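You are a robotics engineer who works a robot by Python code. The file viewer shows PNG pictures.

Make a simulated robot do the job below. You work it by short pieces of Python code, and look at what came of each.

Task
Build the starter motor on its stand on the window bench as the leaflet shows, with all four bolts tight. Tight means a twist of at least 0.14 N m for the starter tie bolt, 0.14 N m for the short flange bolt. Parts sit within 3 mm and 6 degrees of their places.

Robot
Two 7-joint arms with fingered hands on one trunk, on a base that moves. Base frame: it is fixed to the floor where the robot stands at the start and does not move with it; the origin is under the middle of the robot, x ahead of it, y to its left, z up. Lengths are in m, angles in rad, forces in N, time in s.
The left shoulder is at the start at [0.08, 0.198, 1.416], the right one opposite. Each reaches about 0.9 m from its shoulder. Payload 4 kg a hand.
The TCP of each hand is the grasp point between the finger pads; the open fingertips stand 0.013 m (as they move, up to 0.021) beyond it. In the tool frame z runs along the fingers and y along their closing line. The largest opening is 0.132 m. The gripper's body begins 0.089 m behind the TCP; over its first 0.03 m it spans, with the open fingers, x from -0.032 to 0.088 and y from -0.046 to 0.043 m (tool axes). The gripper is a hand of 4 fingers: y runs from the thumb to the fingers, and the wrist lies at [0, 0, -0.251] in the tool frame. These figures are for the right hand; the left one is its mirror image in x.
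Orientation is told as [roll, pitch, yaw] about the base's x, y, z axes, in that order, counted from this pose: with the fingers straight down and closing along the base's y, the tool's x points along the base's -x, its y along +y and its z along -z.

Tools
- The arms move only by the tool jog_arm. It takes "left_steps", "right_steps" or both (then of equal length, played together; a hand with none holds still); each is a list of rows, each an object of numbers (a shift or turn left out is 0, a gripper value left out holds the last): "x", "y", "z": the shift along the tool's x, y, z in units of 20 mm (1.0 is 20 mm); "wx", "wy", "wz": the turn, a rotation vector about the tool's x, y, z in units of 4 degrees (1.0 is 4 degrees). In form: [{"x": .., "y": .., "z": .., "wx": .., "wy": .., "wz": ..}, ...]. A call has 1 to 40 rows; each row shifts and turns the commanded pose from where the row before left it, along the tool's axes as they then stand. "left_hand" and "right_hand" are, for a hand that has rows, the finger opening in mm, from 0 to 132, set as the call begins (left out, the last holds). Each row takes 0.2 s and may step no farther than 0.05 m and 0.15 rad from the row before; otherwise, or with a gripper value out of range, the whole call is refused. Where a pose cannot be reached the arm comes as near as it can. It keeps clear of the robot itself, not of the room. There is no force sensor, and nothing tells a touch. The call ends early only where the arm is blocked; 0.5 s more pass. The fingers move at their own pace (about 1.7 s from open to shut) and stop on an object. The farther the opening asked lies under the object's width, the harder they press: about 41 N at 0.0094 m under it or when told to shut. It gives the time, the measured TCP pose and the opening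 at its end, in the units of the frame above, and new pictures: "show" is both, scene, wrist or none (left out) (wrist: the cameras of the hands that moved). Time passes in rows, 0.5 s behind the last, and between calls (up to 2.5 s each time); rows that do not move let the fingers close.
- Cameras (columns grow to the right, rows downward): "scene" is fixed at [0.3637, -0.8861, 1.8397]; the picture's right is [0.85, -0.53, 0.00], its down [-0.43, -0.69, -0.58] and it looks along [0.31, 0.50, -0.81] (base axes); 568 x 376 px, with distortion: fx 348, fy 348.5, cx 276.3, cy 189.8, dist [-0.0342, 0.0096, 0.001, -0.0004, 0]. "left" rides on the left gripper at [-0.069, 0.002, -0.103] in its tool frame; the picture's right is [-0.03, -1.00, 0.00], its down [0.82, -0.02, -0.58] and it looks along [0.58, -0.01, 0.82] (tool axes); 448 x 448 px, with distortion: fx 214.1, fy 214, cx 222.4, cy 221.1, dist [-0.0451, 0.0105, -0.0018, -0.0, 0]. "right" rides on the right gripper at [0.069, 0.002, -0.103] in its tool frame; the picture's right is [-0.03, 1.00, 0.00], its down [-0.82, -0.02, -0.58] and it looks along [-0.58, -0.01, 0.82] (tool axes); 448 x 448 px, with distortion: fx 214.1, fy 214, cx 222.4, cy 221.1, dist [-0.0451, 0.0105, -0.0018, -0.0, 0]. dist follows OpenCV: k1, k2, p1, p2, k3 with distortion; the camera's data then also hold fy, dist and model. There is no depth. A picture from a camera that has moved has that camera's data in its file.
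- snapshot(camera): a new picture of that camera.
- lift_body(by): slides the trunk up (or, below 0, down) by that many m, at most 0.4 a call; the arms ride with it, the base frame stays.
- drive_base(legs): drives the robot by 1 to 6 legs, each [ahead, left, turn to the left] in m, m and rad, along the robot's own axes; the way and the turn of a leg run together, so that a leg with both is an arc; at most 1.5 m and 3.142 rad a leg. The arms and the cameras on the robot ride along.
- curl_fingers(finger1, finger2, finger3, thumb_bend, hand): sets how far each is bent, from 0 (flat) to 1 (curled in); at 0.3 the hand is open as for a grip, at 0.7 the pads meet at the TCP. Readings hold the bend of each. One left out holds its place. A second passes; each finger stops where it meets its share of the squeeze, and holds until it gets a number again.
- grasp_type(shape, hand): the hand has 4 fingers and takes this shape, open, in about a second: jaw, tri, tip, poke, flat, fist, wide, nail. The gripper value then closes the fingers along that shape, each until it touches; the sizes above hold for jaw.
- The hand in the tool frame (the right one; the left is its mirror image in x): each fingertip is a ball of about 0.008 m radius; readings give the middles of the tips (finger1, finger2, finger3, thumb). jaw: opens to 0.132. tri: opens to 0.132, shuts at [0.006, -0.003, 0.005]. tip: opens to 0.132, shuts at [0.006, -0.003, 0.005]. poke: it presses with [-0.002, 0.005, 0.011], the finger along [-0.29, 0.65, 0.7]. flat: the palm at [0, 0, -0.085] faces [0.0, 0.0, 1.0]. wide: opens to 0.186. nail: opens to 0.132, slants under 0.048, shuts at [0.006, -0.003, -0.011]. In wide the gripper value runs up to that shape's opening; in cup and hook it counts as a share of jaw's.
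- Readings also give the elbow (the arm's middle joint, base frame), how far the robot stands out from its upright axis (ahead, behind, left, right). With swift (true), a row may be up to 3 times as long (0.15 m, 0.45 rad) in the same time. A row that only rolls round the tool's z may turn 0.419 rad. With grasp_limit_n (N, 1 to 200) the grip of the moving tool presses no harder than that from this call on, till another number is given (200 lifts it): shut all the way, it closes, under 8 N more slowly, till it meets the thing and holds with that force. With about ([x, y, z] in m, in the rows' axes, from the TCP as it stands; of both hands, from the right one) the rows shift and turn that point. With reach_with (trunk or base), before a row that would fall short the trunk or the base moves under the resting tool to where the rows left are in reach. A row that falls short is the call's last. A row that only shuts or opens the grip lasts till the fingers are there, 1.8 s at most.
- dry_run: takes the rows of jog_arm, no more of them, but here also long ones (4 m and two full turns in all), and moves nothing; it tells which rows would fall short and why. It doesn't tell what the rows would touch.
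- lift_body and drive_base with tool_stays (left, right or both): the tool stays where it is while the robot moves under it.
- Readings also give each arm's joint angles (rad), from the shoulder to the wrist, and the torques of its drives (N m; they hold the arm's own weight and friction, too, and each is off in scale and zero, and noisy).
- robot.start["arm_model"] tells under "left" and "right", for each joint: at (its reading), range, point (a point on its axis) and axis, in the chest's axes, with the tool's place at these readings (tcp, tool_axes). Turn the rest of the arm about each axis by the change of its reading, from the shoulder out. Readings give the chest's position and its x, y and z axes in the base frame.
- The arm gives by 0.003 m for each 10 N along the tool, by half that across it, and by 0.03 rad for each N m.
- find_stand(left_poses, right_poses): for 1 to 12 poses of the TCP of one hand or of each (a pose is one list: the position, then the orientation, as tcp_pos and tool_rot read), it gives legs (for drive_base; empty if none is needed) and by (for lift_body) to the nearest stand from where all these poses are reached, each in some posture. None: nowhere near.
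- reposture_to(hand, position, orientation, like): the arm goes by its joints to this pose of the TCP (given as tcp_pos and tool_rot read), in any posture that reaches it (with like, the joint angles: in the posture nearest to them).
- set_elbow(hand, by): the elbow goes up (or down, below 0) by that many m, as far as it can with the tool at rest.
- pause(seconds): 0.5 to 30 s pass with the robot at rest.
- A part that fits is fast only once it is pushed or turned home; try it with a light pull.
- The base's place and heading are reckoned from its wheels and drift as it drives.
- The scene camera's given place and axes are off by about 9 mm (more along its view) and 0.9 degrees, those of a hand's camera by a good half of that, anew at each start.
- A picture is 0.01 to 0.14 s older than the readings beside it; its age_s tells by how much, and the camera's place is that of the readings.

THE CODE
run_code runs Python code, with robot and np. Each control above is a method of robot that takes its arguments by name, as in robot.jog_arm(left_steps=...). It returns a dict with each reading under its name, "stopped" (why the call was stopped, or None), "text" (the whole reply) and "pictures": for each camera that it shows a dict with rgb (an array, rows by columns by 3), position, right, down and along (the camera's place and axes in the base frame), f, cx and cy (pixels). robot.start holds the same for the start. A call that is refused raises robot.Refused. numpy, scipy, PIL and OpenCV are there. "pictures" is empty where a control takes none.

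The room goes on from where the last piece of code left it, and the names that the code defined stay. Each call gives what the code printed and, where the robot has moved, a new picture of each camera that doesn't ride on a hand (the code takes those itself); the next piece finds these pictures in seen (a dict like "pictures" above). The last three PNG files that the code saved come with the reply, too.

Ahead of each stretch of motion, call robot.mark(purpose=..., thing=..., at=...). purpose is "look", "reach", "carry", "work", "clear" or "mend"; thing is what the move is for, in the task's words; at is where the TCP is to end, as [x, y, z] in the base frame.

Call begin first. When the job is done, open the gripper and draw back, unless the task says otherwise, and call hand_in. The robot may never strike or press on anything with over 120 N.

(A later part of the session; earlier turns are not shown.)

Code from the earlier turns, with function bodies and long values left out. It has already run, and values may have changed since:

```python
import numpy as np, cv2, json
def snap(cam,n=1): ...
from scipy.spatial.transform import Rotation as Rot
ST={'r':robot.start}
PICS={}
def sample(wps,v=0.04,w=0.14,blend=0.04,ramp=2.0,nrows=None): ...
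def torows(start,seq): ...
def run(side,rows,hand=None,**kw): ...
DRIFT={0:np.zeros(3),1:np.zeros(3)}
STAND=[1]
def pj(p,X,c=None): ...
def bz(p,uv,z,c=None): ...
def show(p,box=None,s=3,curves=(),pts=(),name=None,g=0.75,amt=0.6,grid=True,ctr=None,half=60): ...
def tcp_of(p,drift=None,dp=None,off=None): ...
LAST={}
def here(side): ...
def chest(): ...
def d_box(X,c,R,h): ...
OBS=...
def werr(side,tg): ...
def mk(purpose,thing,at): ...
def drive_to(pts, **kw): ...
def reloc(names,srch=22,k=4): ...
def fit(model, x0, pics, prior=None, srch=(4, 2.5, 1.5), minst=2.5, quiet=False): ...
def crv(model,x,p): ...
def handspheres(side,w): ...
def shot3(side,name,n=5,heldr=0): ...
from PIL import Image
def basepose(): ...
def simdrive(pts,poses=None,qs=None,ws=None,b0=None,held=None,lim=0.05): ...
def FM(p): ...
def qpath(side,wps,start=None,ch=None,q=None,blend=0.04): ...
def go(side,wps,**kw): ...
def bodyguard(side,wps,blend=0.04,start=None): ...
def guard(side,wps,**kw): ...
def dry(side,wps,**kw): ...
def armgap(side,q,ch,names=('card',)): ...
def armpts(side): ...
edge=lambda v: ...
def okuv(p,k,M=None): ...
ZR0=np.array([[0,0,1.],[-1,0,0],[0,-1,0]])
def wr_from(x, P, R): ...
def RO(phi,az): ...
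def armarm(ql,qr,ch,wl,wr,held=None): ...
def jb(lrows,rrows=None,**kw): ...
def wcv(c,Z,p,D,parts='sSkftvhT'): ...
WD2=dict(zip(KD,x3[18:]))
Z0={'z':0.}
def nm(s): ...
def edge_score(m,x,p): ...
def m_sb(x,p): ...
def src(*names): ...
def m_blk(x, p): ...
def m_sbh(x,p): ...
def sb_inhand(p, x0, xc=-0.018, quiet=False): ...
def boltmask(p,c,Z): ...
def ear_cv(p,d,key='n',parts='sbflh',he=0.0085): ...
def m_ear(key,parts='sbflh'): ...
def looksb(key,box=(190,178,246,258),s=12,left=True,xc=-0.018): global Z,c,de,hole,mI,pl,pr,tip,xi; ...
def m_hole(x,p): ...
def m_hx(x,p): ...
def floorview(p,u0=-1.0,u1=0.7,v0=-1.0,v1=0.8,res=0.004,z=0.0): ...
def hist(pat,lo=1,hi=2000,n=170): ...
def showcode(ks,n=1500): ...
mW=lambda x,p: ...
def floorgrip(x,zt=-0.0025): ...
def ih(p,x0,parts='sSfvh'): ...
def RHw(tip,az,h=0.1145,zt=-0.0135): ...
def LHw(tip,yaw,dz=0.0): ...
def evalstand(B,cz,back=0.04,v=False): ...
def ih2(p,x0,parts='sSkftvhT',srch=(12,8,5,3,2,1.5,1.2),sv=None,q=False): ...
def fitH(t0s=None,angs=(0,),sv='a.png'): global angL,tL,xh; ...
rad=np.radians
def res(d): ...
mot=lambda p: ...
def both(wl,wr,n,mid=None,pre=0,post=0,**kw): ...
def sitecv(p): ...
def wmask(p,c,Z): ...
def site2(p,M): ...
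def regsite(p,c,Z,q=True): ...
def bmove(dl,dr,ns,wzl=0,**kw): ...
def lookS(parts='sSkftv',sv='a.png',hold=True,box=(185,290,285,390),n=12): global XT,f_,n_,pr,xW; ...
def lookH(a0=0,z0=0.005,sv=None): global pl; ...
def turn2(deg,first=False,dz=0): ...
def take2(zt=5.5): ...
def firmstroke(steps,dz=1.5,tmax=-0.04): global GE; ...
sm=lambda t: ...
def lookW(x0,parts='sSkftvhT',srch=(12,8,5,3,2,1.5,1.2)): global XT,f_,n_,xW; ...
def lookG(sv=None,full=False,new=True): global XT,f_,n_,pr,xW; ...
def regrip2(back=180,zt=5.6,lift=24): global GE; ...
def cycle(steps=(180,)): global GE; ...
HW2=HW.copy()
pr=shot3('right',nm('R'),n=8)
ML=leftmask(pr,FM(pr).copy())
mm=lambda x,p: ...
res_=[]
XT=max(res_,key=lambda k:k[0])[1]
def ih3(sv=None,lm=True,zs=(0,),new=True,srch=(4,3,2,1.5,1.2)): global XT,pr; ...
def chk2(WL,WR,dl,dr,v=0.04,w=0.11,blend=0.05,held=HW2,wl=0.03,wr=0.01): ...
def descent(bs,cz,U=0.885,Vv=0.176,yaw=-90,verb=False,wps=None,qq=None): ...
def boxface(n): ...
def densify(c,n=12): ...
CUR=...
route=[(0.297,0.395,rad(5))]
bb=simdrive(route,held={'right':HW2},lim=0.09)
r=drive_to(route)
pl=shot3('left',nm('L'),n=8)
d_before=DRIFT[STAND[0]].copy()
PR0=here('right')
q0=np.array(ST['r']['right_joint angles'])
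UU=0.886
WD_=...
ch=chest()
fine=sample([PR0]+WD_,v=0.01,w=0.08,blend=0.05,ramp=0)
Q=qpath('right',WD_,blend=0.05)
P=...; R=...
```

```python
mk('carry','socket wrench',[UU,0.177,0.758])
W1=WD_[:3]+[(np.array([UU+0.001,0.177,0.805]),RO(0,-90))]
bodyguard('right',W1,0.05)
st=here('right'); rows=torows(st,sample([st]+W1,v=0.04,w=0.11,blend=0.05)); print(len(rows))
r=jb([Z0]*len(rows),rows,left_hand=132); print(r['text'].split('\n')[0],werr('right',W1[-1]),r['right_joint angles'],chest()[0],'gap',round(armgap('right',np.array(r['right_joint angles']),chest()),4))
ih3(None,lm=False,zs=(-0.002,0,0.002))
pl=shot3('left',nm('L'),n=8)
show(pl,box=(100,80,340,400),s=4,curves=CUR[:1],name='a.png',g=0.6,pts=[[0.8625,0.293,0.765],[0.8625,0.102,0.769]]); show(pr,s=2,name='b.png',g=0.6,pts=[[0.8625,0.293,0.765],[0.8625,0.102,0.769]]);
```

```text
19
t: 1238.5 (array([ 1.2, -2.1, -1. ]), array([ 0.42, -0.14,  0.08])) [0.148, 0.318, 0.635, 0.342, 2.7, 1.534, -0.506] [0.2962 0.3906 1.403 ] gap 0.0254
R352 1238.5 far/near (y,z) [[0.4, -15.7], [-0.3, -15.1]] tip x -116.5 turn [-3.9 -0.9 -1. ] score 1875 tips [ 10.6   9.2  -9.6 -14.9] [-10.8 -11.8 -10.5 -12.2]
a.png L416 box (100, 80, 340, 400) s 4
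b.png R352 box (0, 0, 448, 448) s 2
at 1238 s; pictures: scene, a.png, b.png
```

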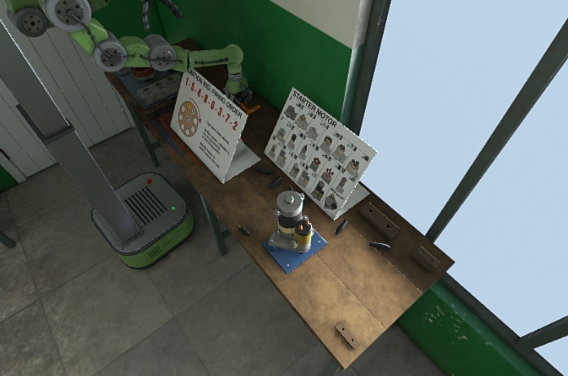

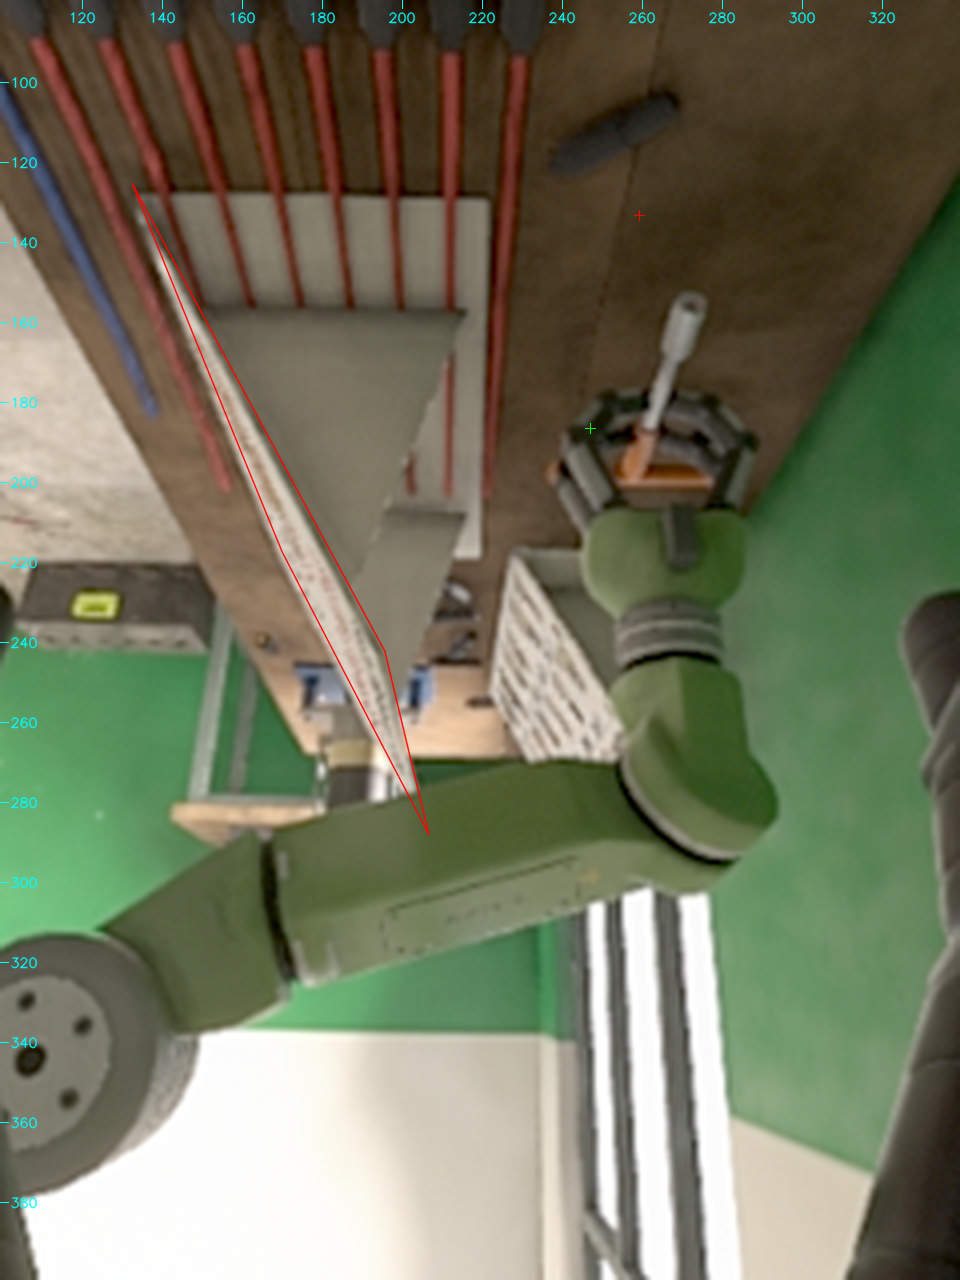

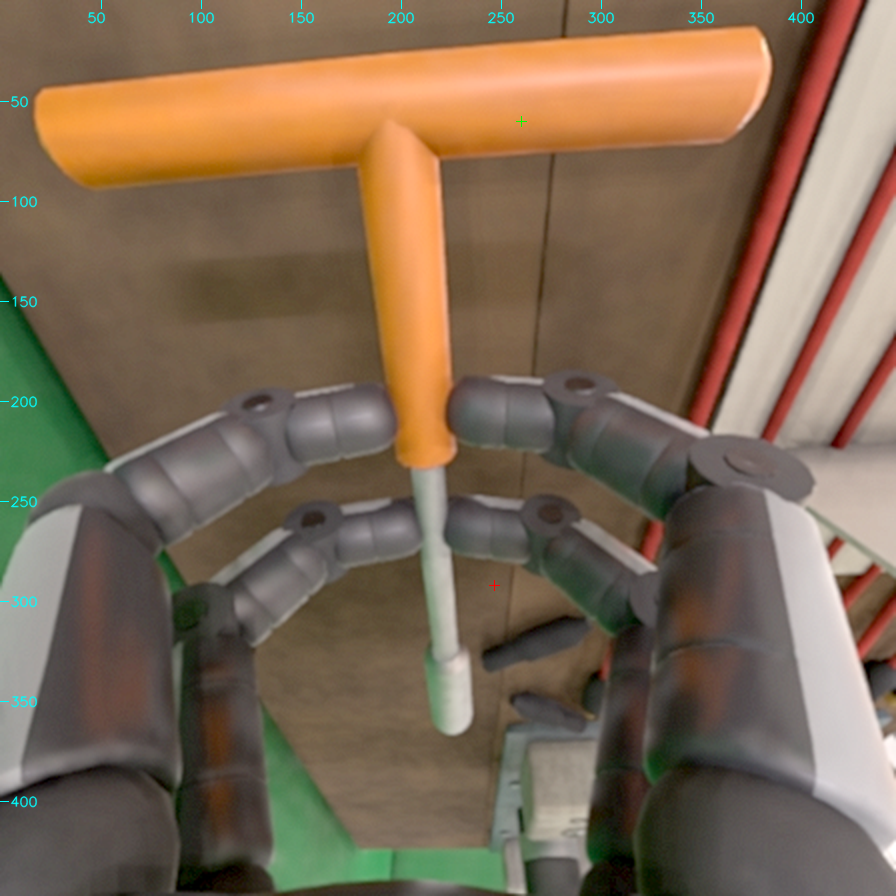

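```python
pp=armpts('right'); print(pp.round(3))
for v_ in (0.14,0.17,0.20,0.23): print(v_,edge(v_).round(3),pj(pl,edge(v_))[0].round(1),pj(pl,edge(v_)+[0,0,0.02])[0].round(1),pj(pl,edge(v_)+[0,0,0.04])[0].round(1))
XT0=XT.copy(); P,R=tcp_of(pr); ML=FM(pr); mm=lambda x,p:[okuv(p,k,ML) for k in wcv(*wr_from(x,P,R),p,WD2,'sSkftvhT')]
res_=[]
for ry in (-0.05,-0.025,0,0.025):
    x0=XT0.copy(); x0[4]+=ry; x0[2]+=ry*0.11
    x=fit(mm,x0,[pr],prior=[0.003,0.003,0.004,0.05,0.05,0.05],srch=(6,4,3,2,1.5,1.2),quiet=True); res_.append((edge_score(mm,x,pr),x))
    c=Rot.from_rotvec(x[3:]).as_matrix()@ZR0[:,2]; print(round(res_[-1][0]),[((x[:3]+c*(k-x[0])/c[0])[1:]*1000).round(1).tolist() for k in (-0.116,-0.018,0.018,0.077)],np.degrees(x[3:]).round(1))
XT=max(res_,key=lambda k:k[0])[1]; show(pr,s=2,curves=crv(mm,XT,pr),name='a.png'); print(WD2)
W2=[(np.array([UU+0.001,0.177,0.759]),RO(0,-90))]; Q=qpath('right',W2); print(Q[-1].round(2),armgap('right',Q[-1],chest()),dry('right',W2))
```

```text
[[0.394 0.202 1.503]
 [0.394 0.202 1.403]
 [0.447 0.199 1.244]
 [0.604 0.191 1.176]
 [0.689 0.187 1.115]
 [0.888 0.177 1.058]
 [0.888 0.178 0.988]]
Traceback (most recent call last):
  File "code967", line 2, in <module>
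    for v_ in (0.14,0.17,0.20,0.23): print(v_,edge(v_).round(3),pj(pl,edge(v_))[0].round(1),pj(pl,edge(v_)+[0,0,0.02])[0].round(1),pj(pl,edge(v_)+[0,0,0.04])[0].round(1))
                                              ~~~~^^^^
  File "code586", line 5, in <lambda>
    c_,Rcd,h_=OBS['card'][1:]; edge=lambda v:c_+h_[2]*Rcd[:,2]+(v-c_[1])*Rcd[:,1]
                                             ~~^~~~~~~~~~~~~~~
ValueError: setting an array element with a sequence. The requested array has an inhomogeneous shape after 2 dimensions. The detected shape was (2, 3) + inhomogeneous part.
at 1238 s; pictures: none, as the robot has not moved
```

```python
def edge(v):
    c,Rb,hh=OBS['card'][1:]; return c+hh[2]*Rb[:,2]+(v-c[1])*Rb[:,1]
for v_ in (0.14,0.17,0.20,0.23): print(v_,edge(v_).round(3),pj(pl,edge(v_))[0].round(1),pj(pl,edge(v_)+[0,0,0.02])[0].round(1),pj(pl,edge(v_)+[0,0,0.04])[0].round(1))
XT0=XT.copy(); P,R=tcp_of(pr); ML=FM(pr); mm=lambda x,p:[okuv(p,k,ML) for k in wcv(*wr_from(x,P,R),p,WD2,'sSkftvhT')]
res_=[]
for ry in (-0.05,-0.025,0,0.025):
    x0=XT0.copy(); x0[4]+=ry; x0[2]+=ry*0.11
    x=fit(mm,x0,[pr],prior=[0.003,0.003,0.004,0.05,0.05,0.05],srch=(6,4,3,2,1.5,1.2),quiet=True); res_.append((edge_score(mm,x,pr),x))
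    c=Rot.from_rotvec(x[3:]).as_matrix()@ZR0[:,2]; print(round(res_[-1][0]),[((x[:3]+c*(k-x[0])/c[0])[1:]*1000).round(1).tolist() for k in (-0.116,-0.018,0.018,0.077)],np.degrees(x[3:]).round(1))
XT=max(res_,key=lambda k:k[0])[1]; show(pr,s=2,curves=crv(mm,XT,pr),name='a.png'); print(WD2)
W2=[(np.array([UU+0.001,0.177,0.759]),RO(0,-90))]; Q=qpath('right',W2); print(Q[-1].round(2),armgap('right',Q[-1],chest()),dry('right',W2))
```

```text
0.14 [0.743 0.141 1.026] [201.9 268. ] [201.4 276.9] [201.  286.1]
0.17 [0.742 0.171 1.026] [201.  264.4] [200.5 273.8] [200.  283.5]
0.2 [0.742 0.201 1.026] [200.  260.3] [199.5 270.2] [198.9 280.5]
0.23 [0.741 0.231 1.026] [198.9 255.7] [198.3 266.2] [197.7 277.1]
2186 [[3.5, -22.6], [0.9, -16.8], [-0.1, -14.6], [-1.6, -11.2]] [-1.1 -3.4 -1.5]
1773 [[2.1, -22.0], [0.5, -18.0], [-0.1, -16.5], [-1.2, -14.1]] [-3.8 -2.3 -1.1]
1768 [[2.1, -22.0], [0.5, -18.0], [-0.1, -16.6], [-1.1, -14.2]] [-3.8 -2.3 -1.1]
1916 [[2.1, -16.7], [0.4, -15.4], [-0.2, -15.0], [-1.3, -14.2]] [-4.  -0.7 -1. ]
a.png R352 box (0, 0, 448, 448) s 2
{'rs': np.float64(0.007192716255264952), 'ls': np.float64(0.0418384250440897), 'rf': np.float64(0.003425369578735863), 'l1': np.float64(0.12565782405152207), 'rv': np.float64(0.006799742350876037), 'L': np.float64(0.1908034415214568), 'rh': np.float64(0.00656868058585383), 'hl': np.float64(0.055484976309737574)}
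[ 0.15  0.52  0.33  0.28  2.77  1.33 -0.42] 0.0036738732205595717 every row is in reach
at 1238 s; pictures: scene, a.png
```

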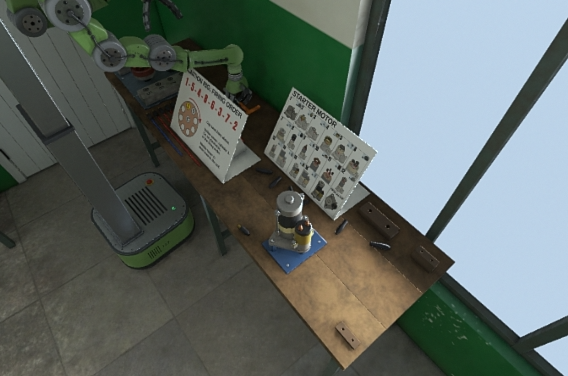

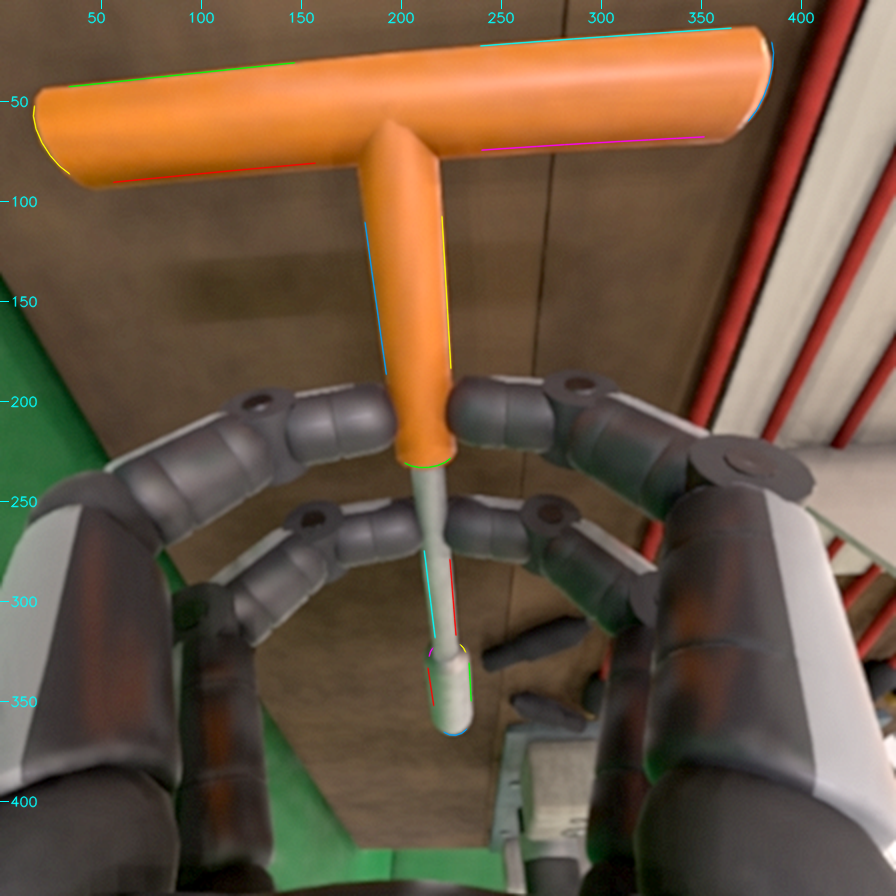

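```python
W2=[(np.array([0.892,0.178,0.7587]),RO(0,-90))]; Q=qpath('right',W2); print(Q[-1].round(2),round(armgap('right',Q[-1],chest()),4)); t_=dry('right',W2,v=0.012); print(t_)
assert 'every row' in t_
tq0=np.array(ST['r']['right_joint torques'])
r=go('right',W2,v=0.012); print(chest()[0],round(armgap('right',np.array(r['right_joint angles']),chest()),4),(np.array(r['right_joint torques'])-tq0).round(2))
ih3('b.png',lm=False,zs=(-0.002,0,0.002),srch=(6,4,3,2,1.5,1.2))
pl=shot3('left',nm('L'),n=8)
show(pl,box=(100,80,340,400),s=4,curves=CUR[:1],name='a.png',g=0.6,pts=[[0.8625,0.293,0.765],[0.8625,0.102,0.769],edge(0.16),edge(0.19)]);
```

```text
[ 0.15  0.58  0.27  0.26  2.78  1.31 -0.41] 0.0087
every row is in reach
right 6 rows; at [0.8909 0.1764 0.7592] err mm [-1.1 -1.6  0.5] deg [-0.45 -0.14  0.02] grip 0.0079 q [0.136, 0.524, 0.33, 0.288, 2.758, 1.342, -0.419] t 1240.0
[0.2961 0.3905 1.4006] 0.006 [-0.5   0.31 -2.21 -1.02  0.16 -0.05  0.09]
R353 1240.0 far/near (y,z) [[0.7, -17.6], [-0.1, -15.8]] tip x -115.5 turn [-0.5 -2.7 -1.3] score 2133 tips [ 10.6   9.4  -9.6 -13.4] [-10.8 -10.5 -10.5 -12.2]
b.png R353 box (0, 0, 448, 448) s 2
a.png L417 box (100, 80, 340, 400) s 4
at 1240 s; pictures: scene, b.png, a.png
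```

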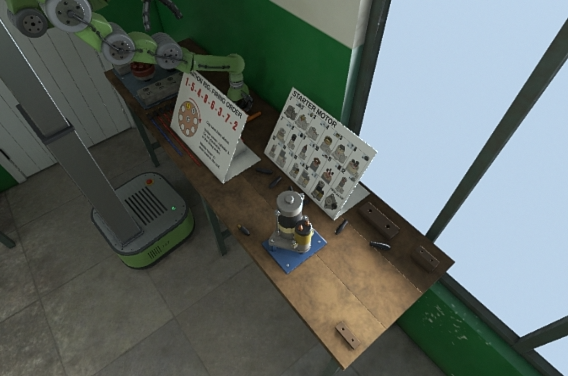

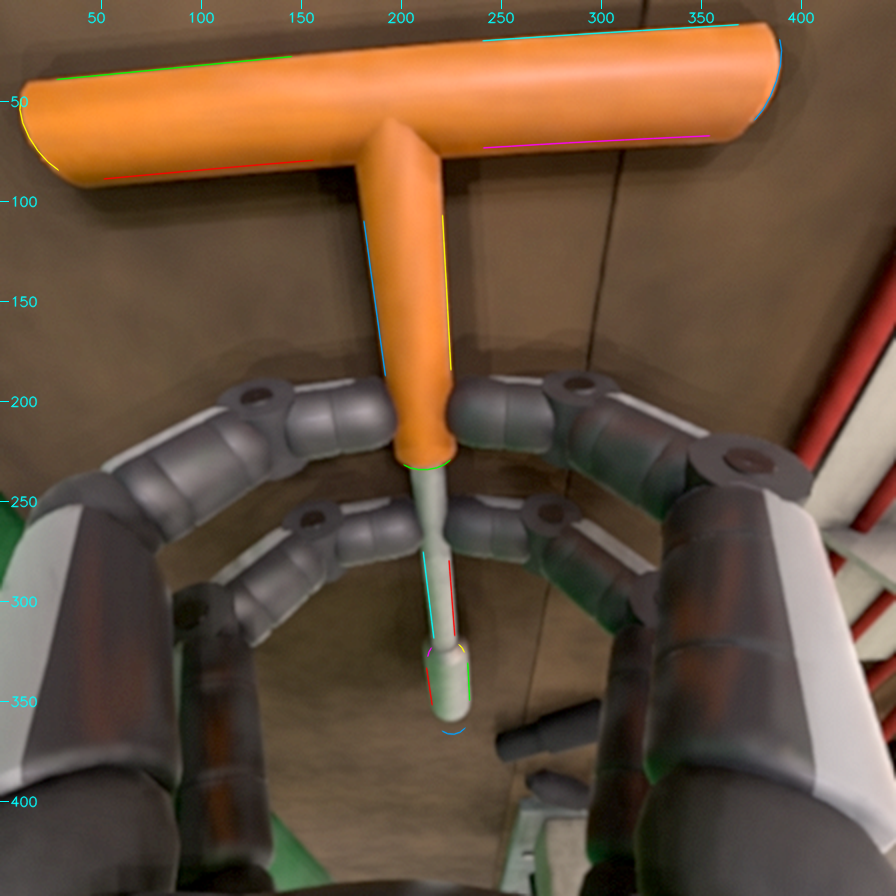

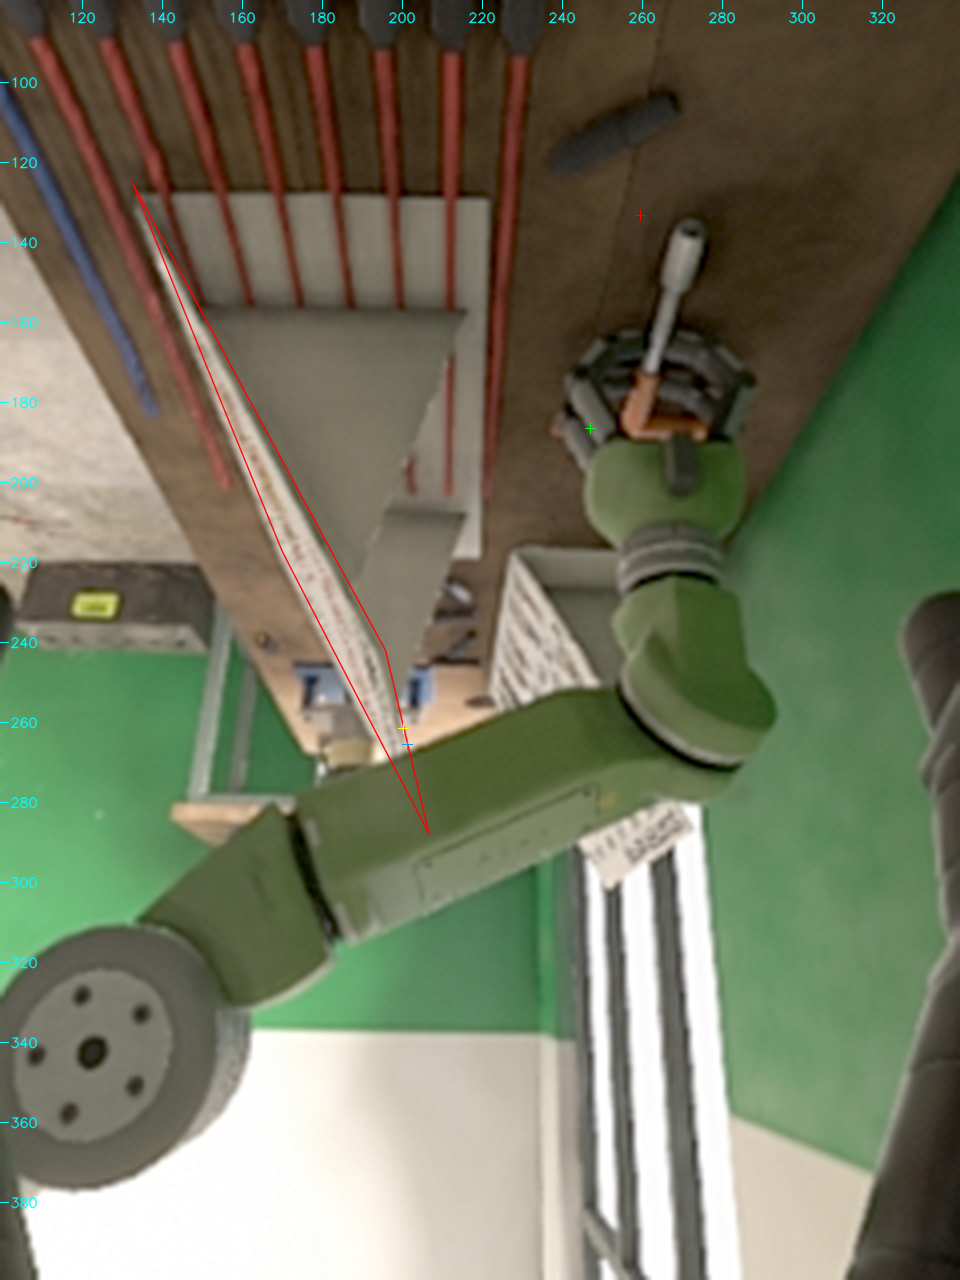

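```python
WU=[(np.array([0.895,0.177,0.785]),RO(0,-90)),(np.array([0.895,0.177,0.89]),RO(6,-90)),(np.array([0.89,0.16,1.03]),RO(32,-80)),(np.array([0.875,0.13,1.14]),RO(55,-68))]
mk('clear','socket wrench',WU[-1][0])
r=run('right',[Z0],32); print(r['right_fingertips'],r['t'])
ih3('b.png',lm=False,zs=(0,0.003),srch=(8,6,4,3,2,1.5,1.2))
ch=chest(); fine=sample([here('right')]+WU,v=0.01,w=0.08,blend=0.03,ramp=0); Q=qpath('right',WU,blend=0.03)
for i in [0,1,2]+list(range(3,len(fine),5))+[len(fine)-1]:
    P,R=fine[i]; S=handspheres('right',0.032 if P[2]<0.9 else 0.132); X=S[:,:3]@R.T+P
    print(P.round(3),Q[i].round(2),'armgap',round(armgap('right',Q[i],ch),4),[round(float((d_box(X,*OBS[n][1:])-S[:,3]).min()),3) for n in ('card','leaflet','wall','bench')],armarm(np.array(ST['r']['left_joint angles']),Q[i],ch,0.13,0.13))
print(dry('right',WU,blend=0.03),guard('right',WU,blend=0.03))
```

```text
[[0.0178, 0.0246, -0.0104], [-0.0178, 0.023, -0.0102], [-0.0178, -0.0239, -0.0108], [0.0177, -0.0241, -0.0107]] 1242.1
R354 1242.1 far/near (y,z) [[-0.3, -15.3], [-1.1, -14.9]] tip x -115.6 turn [-0.2 -0.6 -1.2] score 2538 tips [ 24.6  23.  -23.9 -24.1] [-10.4 -10.2 -10.8 -10.7]
b.png R354 box (0, 0, 448, 448) s 2
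[0.892 0.177 0.769] [ 0.14  0.49  0.39  0.3   2.75  1.38 -0.44] armgap 0.0093 [0.089, 0.184, 0.061, 0.012] 0.259
[0.894 0.177 0.779] [ 0.15  0.45  0.44  0.3   2.73  1.42 -0.45] armgap 0.0145 [0.091, 0.184, 0.06, 0.022] 0.259
[0.894 0.177 0.789] [ 0.14  0.42  0.5   0.31  2.71  1.47 -0.46] armgap 0.0194 [0.094, 0.184, 0.059, 0.032] 0.258
[0.895 0.177 0.799] [ 0.14  0.39  0.56  0.32  2.69  1.51 -0.47] armgap 0.0243 [0.096, 0.185, 0.058, 0.042] 0.257
[0.895 0.177 0.848] [ 0.12  0.25  0.79  0.36  2.57  1.68 -0.52] armgap 0.0525 [0.102, 0.191, 0.058, 0.09] 0.249
[0.895 0.176 0.898] [ 0.08  0.17  0.97  0.38  2.42  1.84 -0.57] armgap 0.083 [0.102, 0.201, 0.059, 0.138] 0.236
[0.893 0.17  0.947] [ 0.02  0.1   1.14  0.37  2.22  1.95 -0.63] armgap 0.1109 [0.072, 0.222, 0.051, 0.169] 0.215
[0.891 0.164 0.996] [-0.05  0.04  1.29  0.34  2.01  2.04 -0.71] armgap 0.1363 [0.061, 0.248, 0.053, 0.216] 0.195
[0.888 0.156 1.045] [-0.11 -0.04  1.44  0.32  1.81  2.08 -0.79] armgap 0.1579 [0.059, 0.247, 0.058, 0.262] 0.179
[0.881 0.143 1.093] [-0.15 -0.18  1.59  0.36  1.66  2.06 -0.86] armgap 0.1751 [0.073, 0.252, 0.065, 0.308] 0.171
[0.875 0.13  1.14 ] [-0.19 -0.33  1.65  0.53  1.51  2.03 -0.96] armgap 0.1846 [0.106, 0.264, 0.073, 0.354] 0.165
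[0.875 0.13  1.14 ] [-0.19 -0.33  1.65  0.53  1.51  2.03 -0.96] armgap 0.1846 [0.106, 0.264, 0.073, 0.354] 0.165
every row is in reach 0.124
at 1242 s; pictures: scene, b.png
```

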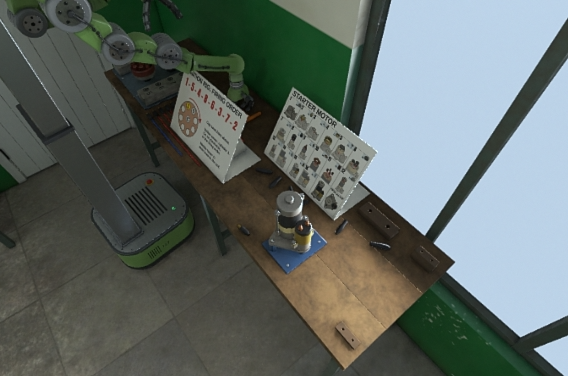

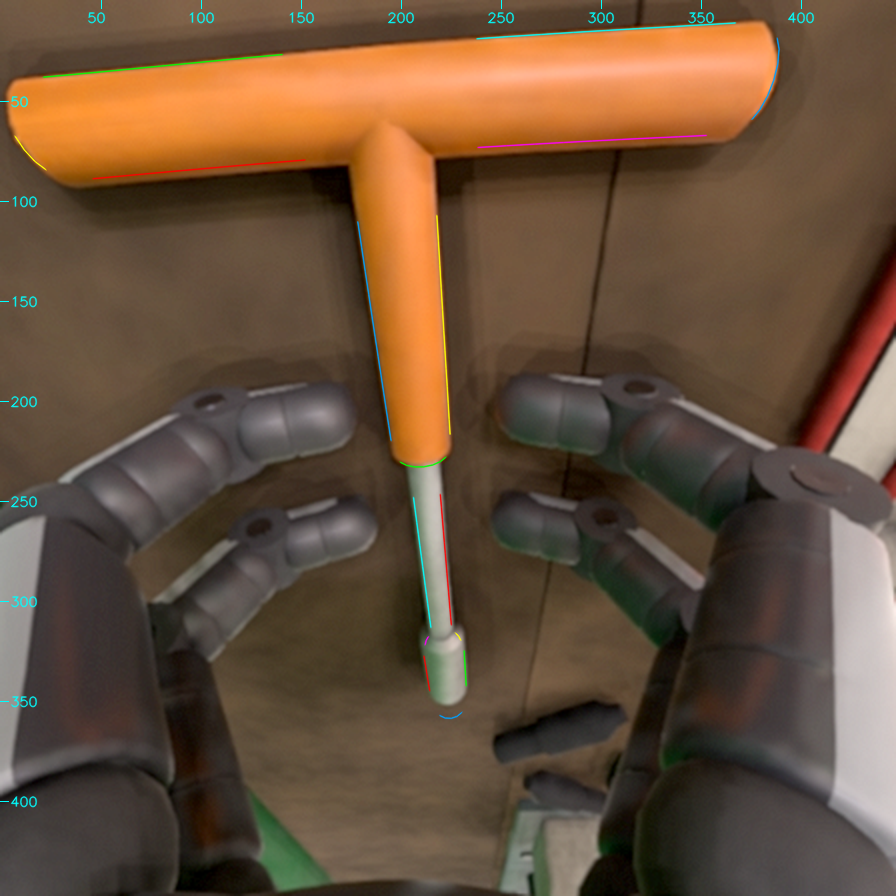

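```python
r=go('right',[(np.array([0.8945,0.177,0.785]),RO(0,-90)),(np.array([0.893,0.177,0.83]),RO(2,-90))],v=0.025,blend=0.02)
pr=shot3('right',nm('R'),n=8); show(pr,s=2,name='a.png',g=0.7,pts=[[0.8625,0.293,0.765],[0.8625,0.102,0.769]]); prA=pr
WU=[(np.array([0.893,0.177,0.90]),RO(7,-90)),(np.array([0.89,0.16,1.03]),RO(32,-80)),(np.array([0.875,0.13,1.15]),RO(55,-68))]
t_=dry('right',WU,blend=0.05); print(t_); assert 'every row' in t_
r=go('right',WU,hand=100,blend=0.05); print(chest()[0])
pl=shot3('left',nm('L'),n=12); pr=shot3('right',nm('R'),n=8)
show(pl,box=(100,60,340,300),s=5,curves=CUR[:1],name='b.png',g=0.6,pts=[[0.8625,0.293,0.765],[0.8625,0.102,0.769]]);
```

```text
right 5 rows; at [0.8929 0.1755 0.829 ] err mm [-0.1 -1.5 -1. ] deg [ 0.01  0.08 -0.03] grip 0.0311 q [0.122, 0.284, 0.716, 0.37, 2.616, 1.635, -0.511] t 1243.5
a.png R355 box (0, 0, 448, 448) s 2
every row is in reach
right 11 rows; at [0.8782 0.1309 1.1505] err mm [3.2 0.9 0.5] deg [-0.06  0.07 -0.11] grip 0.0977 q [-0.197, -0.29, 1.649, 0.52, 1.482, 2.063, -0.998] t 1246.8
[0.2944 0.3905 1.3997]
b.png L418 box (100, 60, 340, 300) s 5
at 1247 s; pictures: scene, a.png, b.png
```

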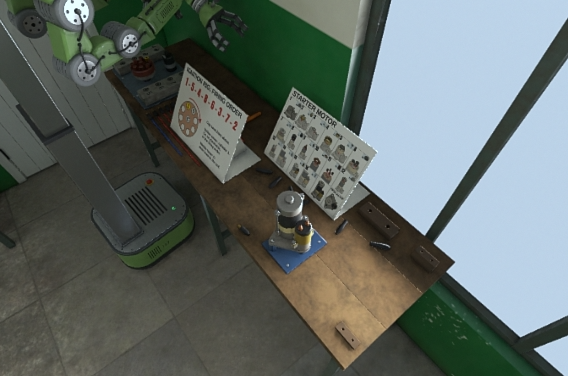

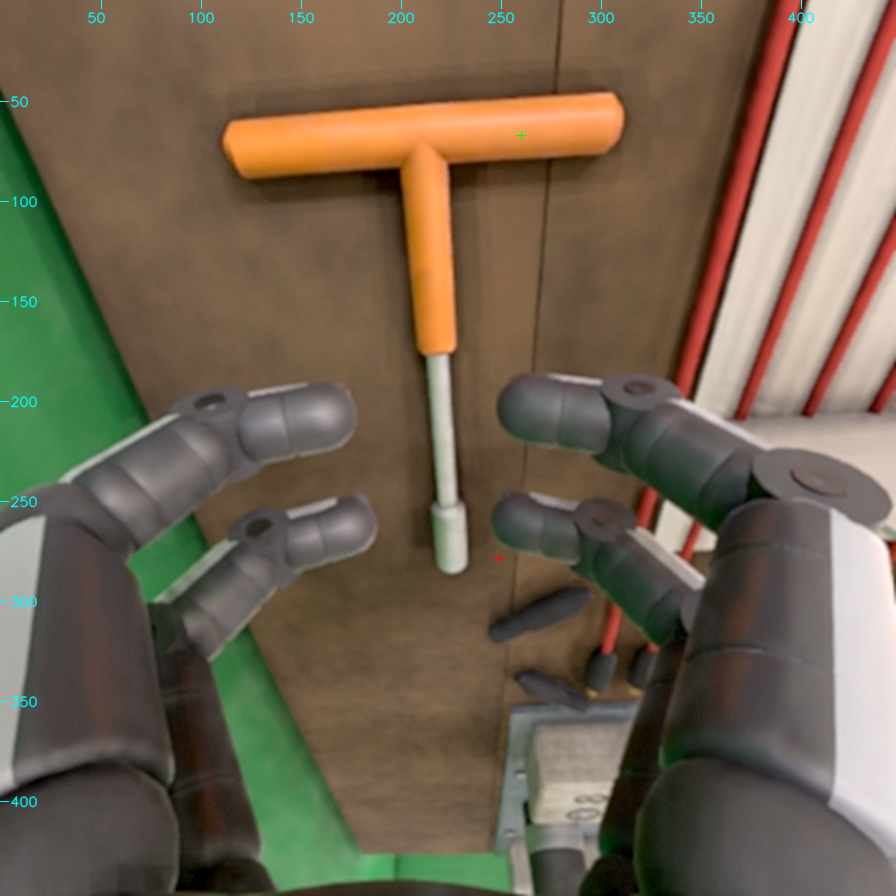

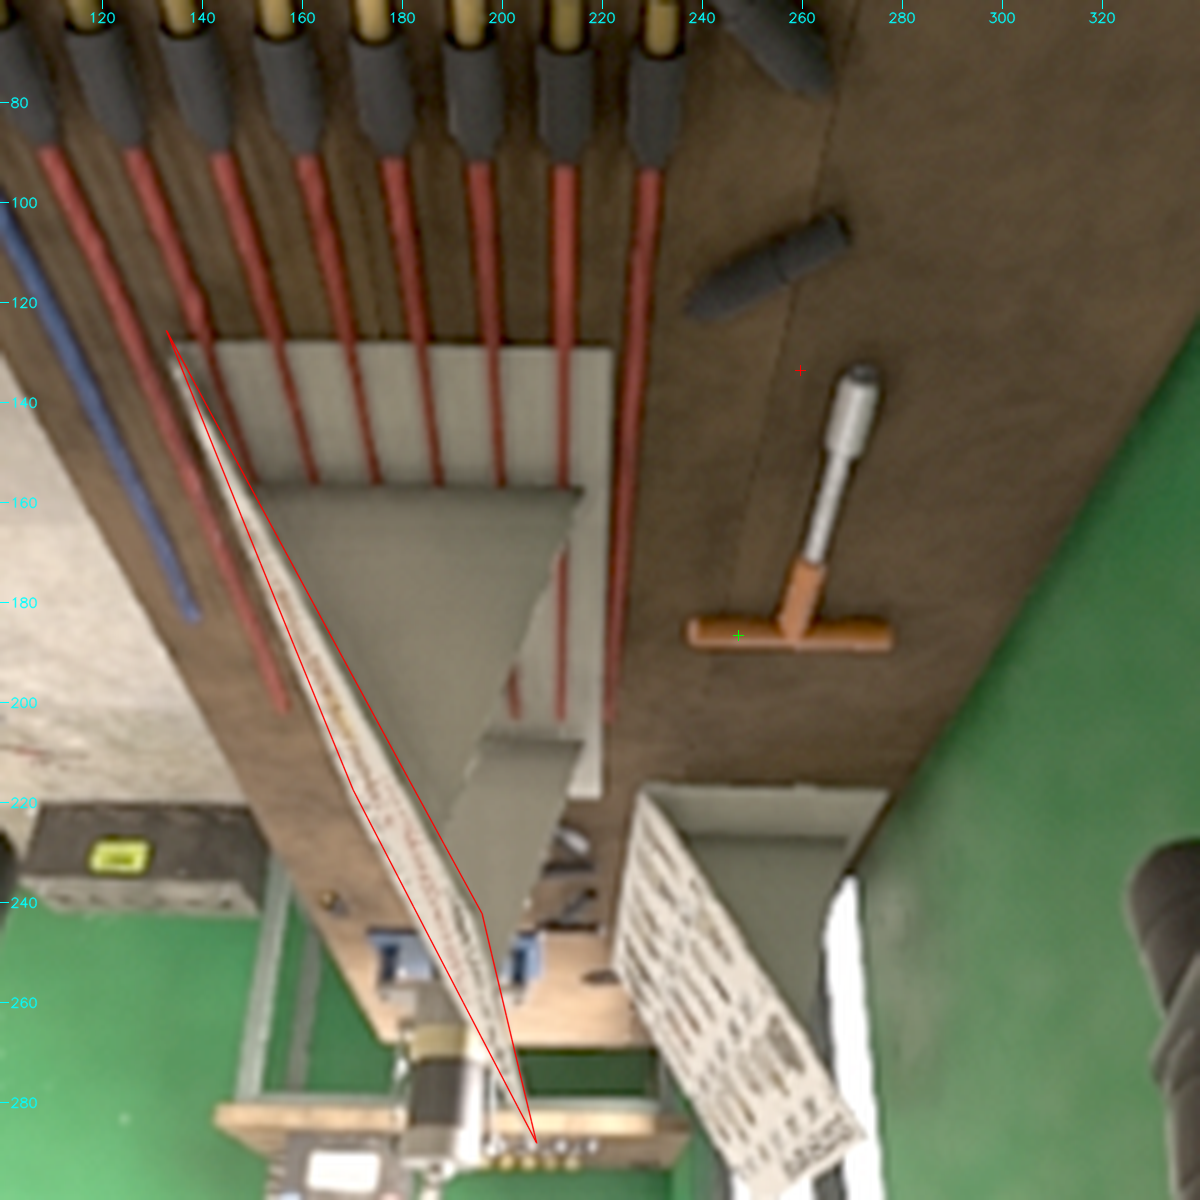

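```python
print('wrench now: tip',bz(pl,(272,134),0.767),'handle',bz(pl,(258.5,186.5),0.767),' ends',bz(pl,(237.5,186),0.767),bz(pl,(278,187),0.767))
p0=PICS['L185']; print('before: tip',bz(p0,(272.5,128.5),0.767),'handle',bz(p0,(257,183.5),0.767))
s0=robot.start['pictures']['scene']['rgb']; ps=snap('scene',16); s1=ps['rgb']
crop=lambda a:np.array(Image.fromarray(a).crop((100,30,470,376)).resize((999,934),Image.LANCZOS))
g=lambda a:(255*(a/255.)**0.75).astype(np.uint8)
Image.fromarray(g(np.hstack([crop(s0),crop(s1)]))).save('a.png')
Image.fromarray(g(np.array(Image.fromarray(s1).crop((245,175,345,285)).resize((1000,1100),Image.LANCZOS)))).save('b.png')
import os; print([f for f in os.listdir('.') if f.endswith('.png')][:80])
```

```text
wrench now: tip [0.8894 0.2951 0.767 ] handle [0.8965 0.1017 0.767 ]  ends [0.8336 0.1009 0.767 ] [0.9555 0.1025 0.767 ]
before: tip [0.8628 0.2919 0.767 ] handle [0.8634 0.0979 0.767 ]
['a.png', 'c.png', 'd.png', 'hands.png', 'scene_big.png', 'b.png']
at 1247 s; pictures: a.png, b.png
```

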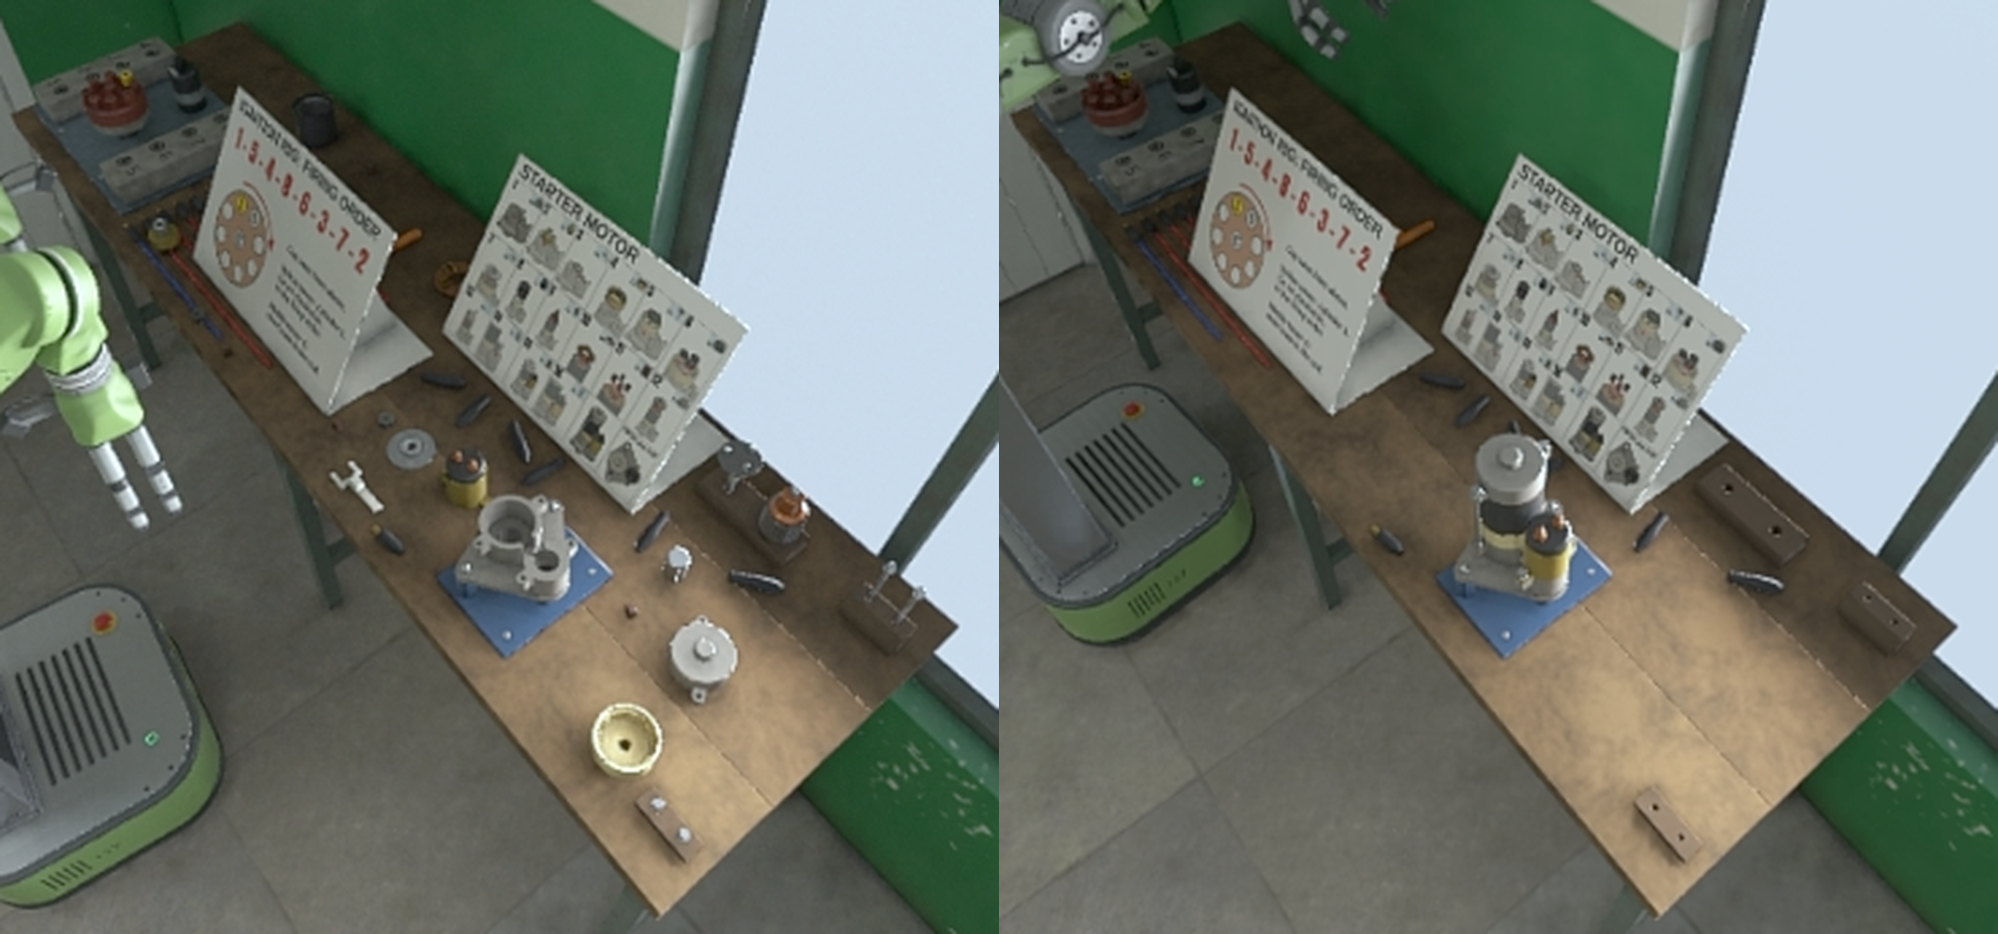

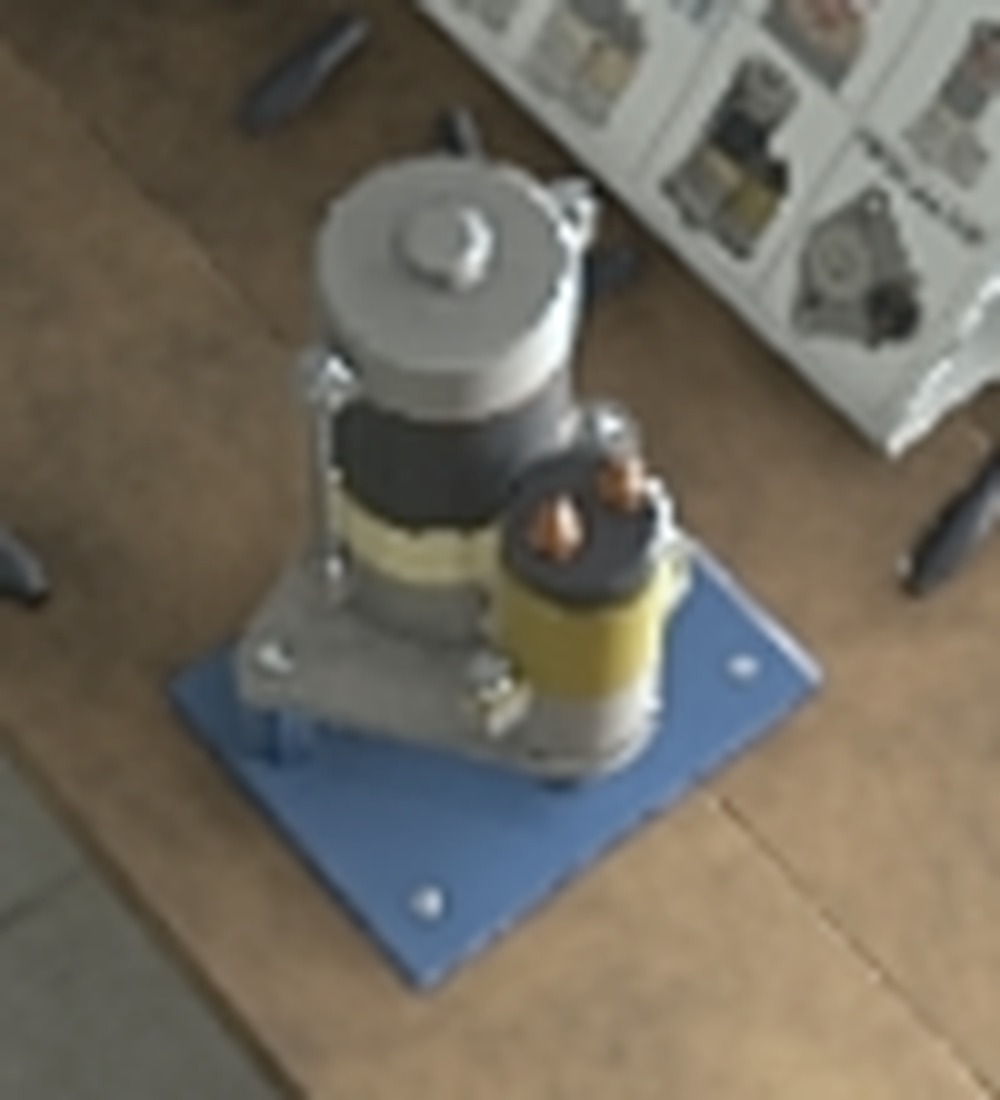

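Request:
hand_in()

```text
Handed in.
```

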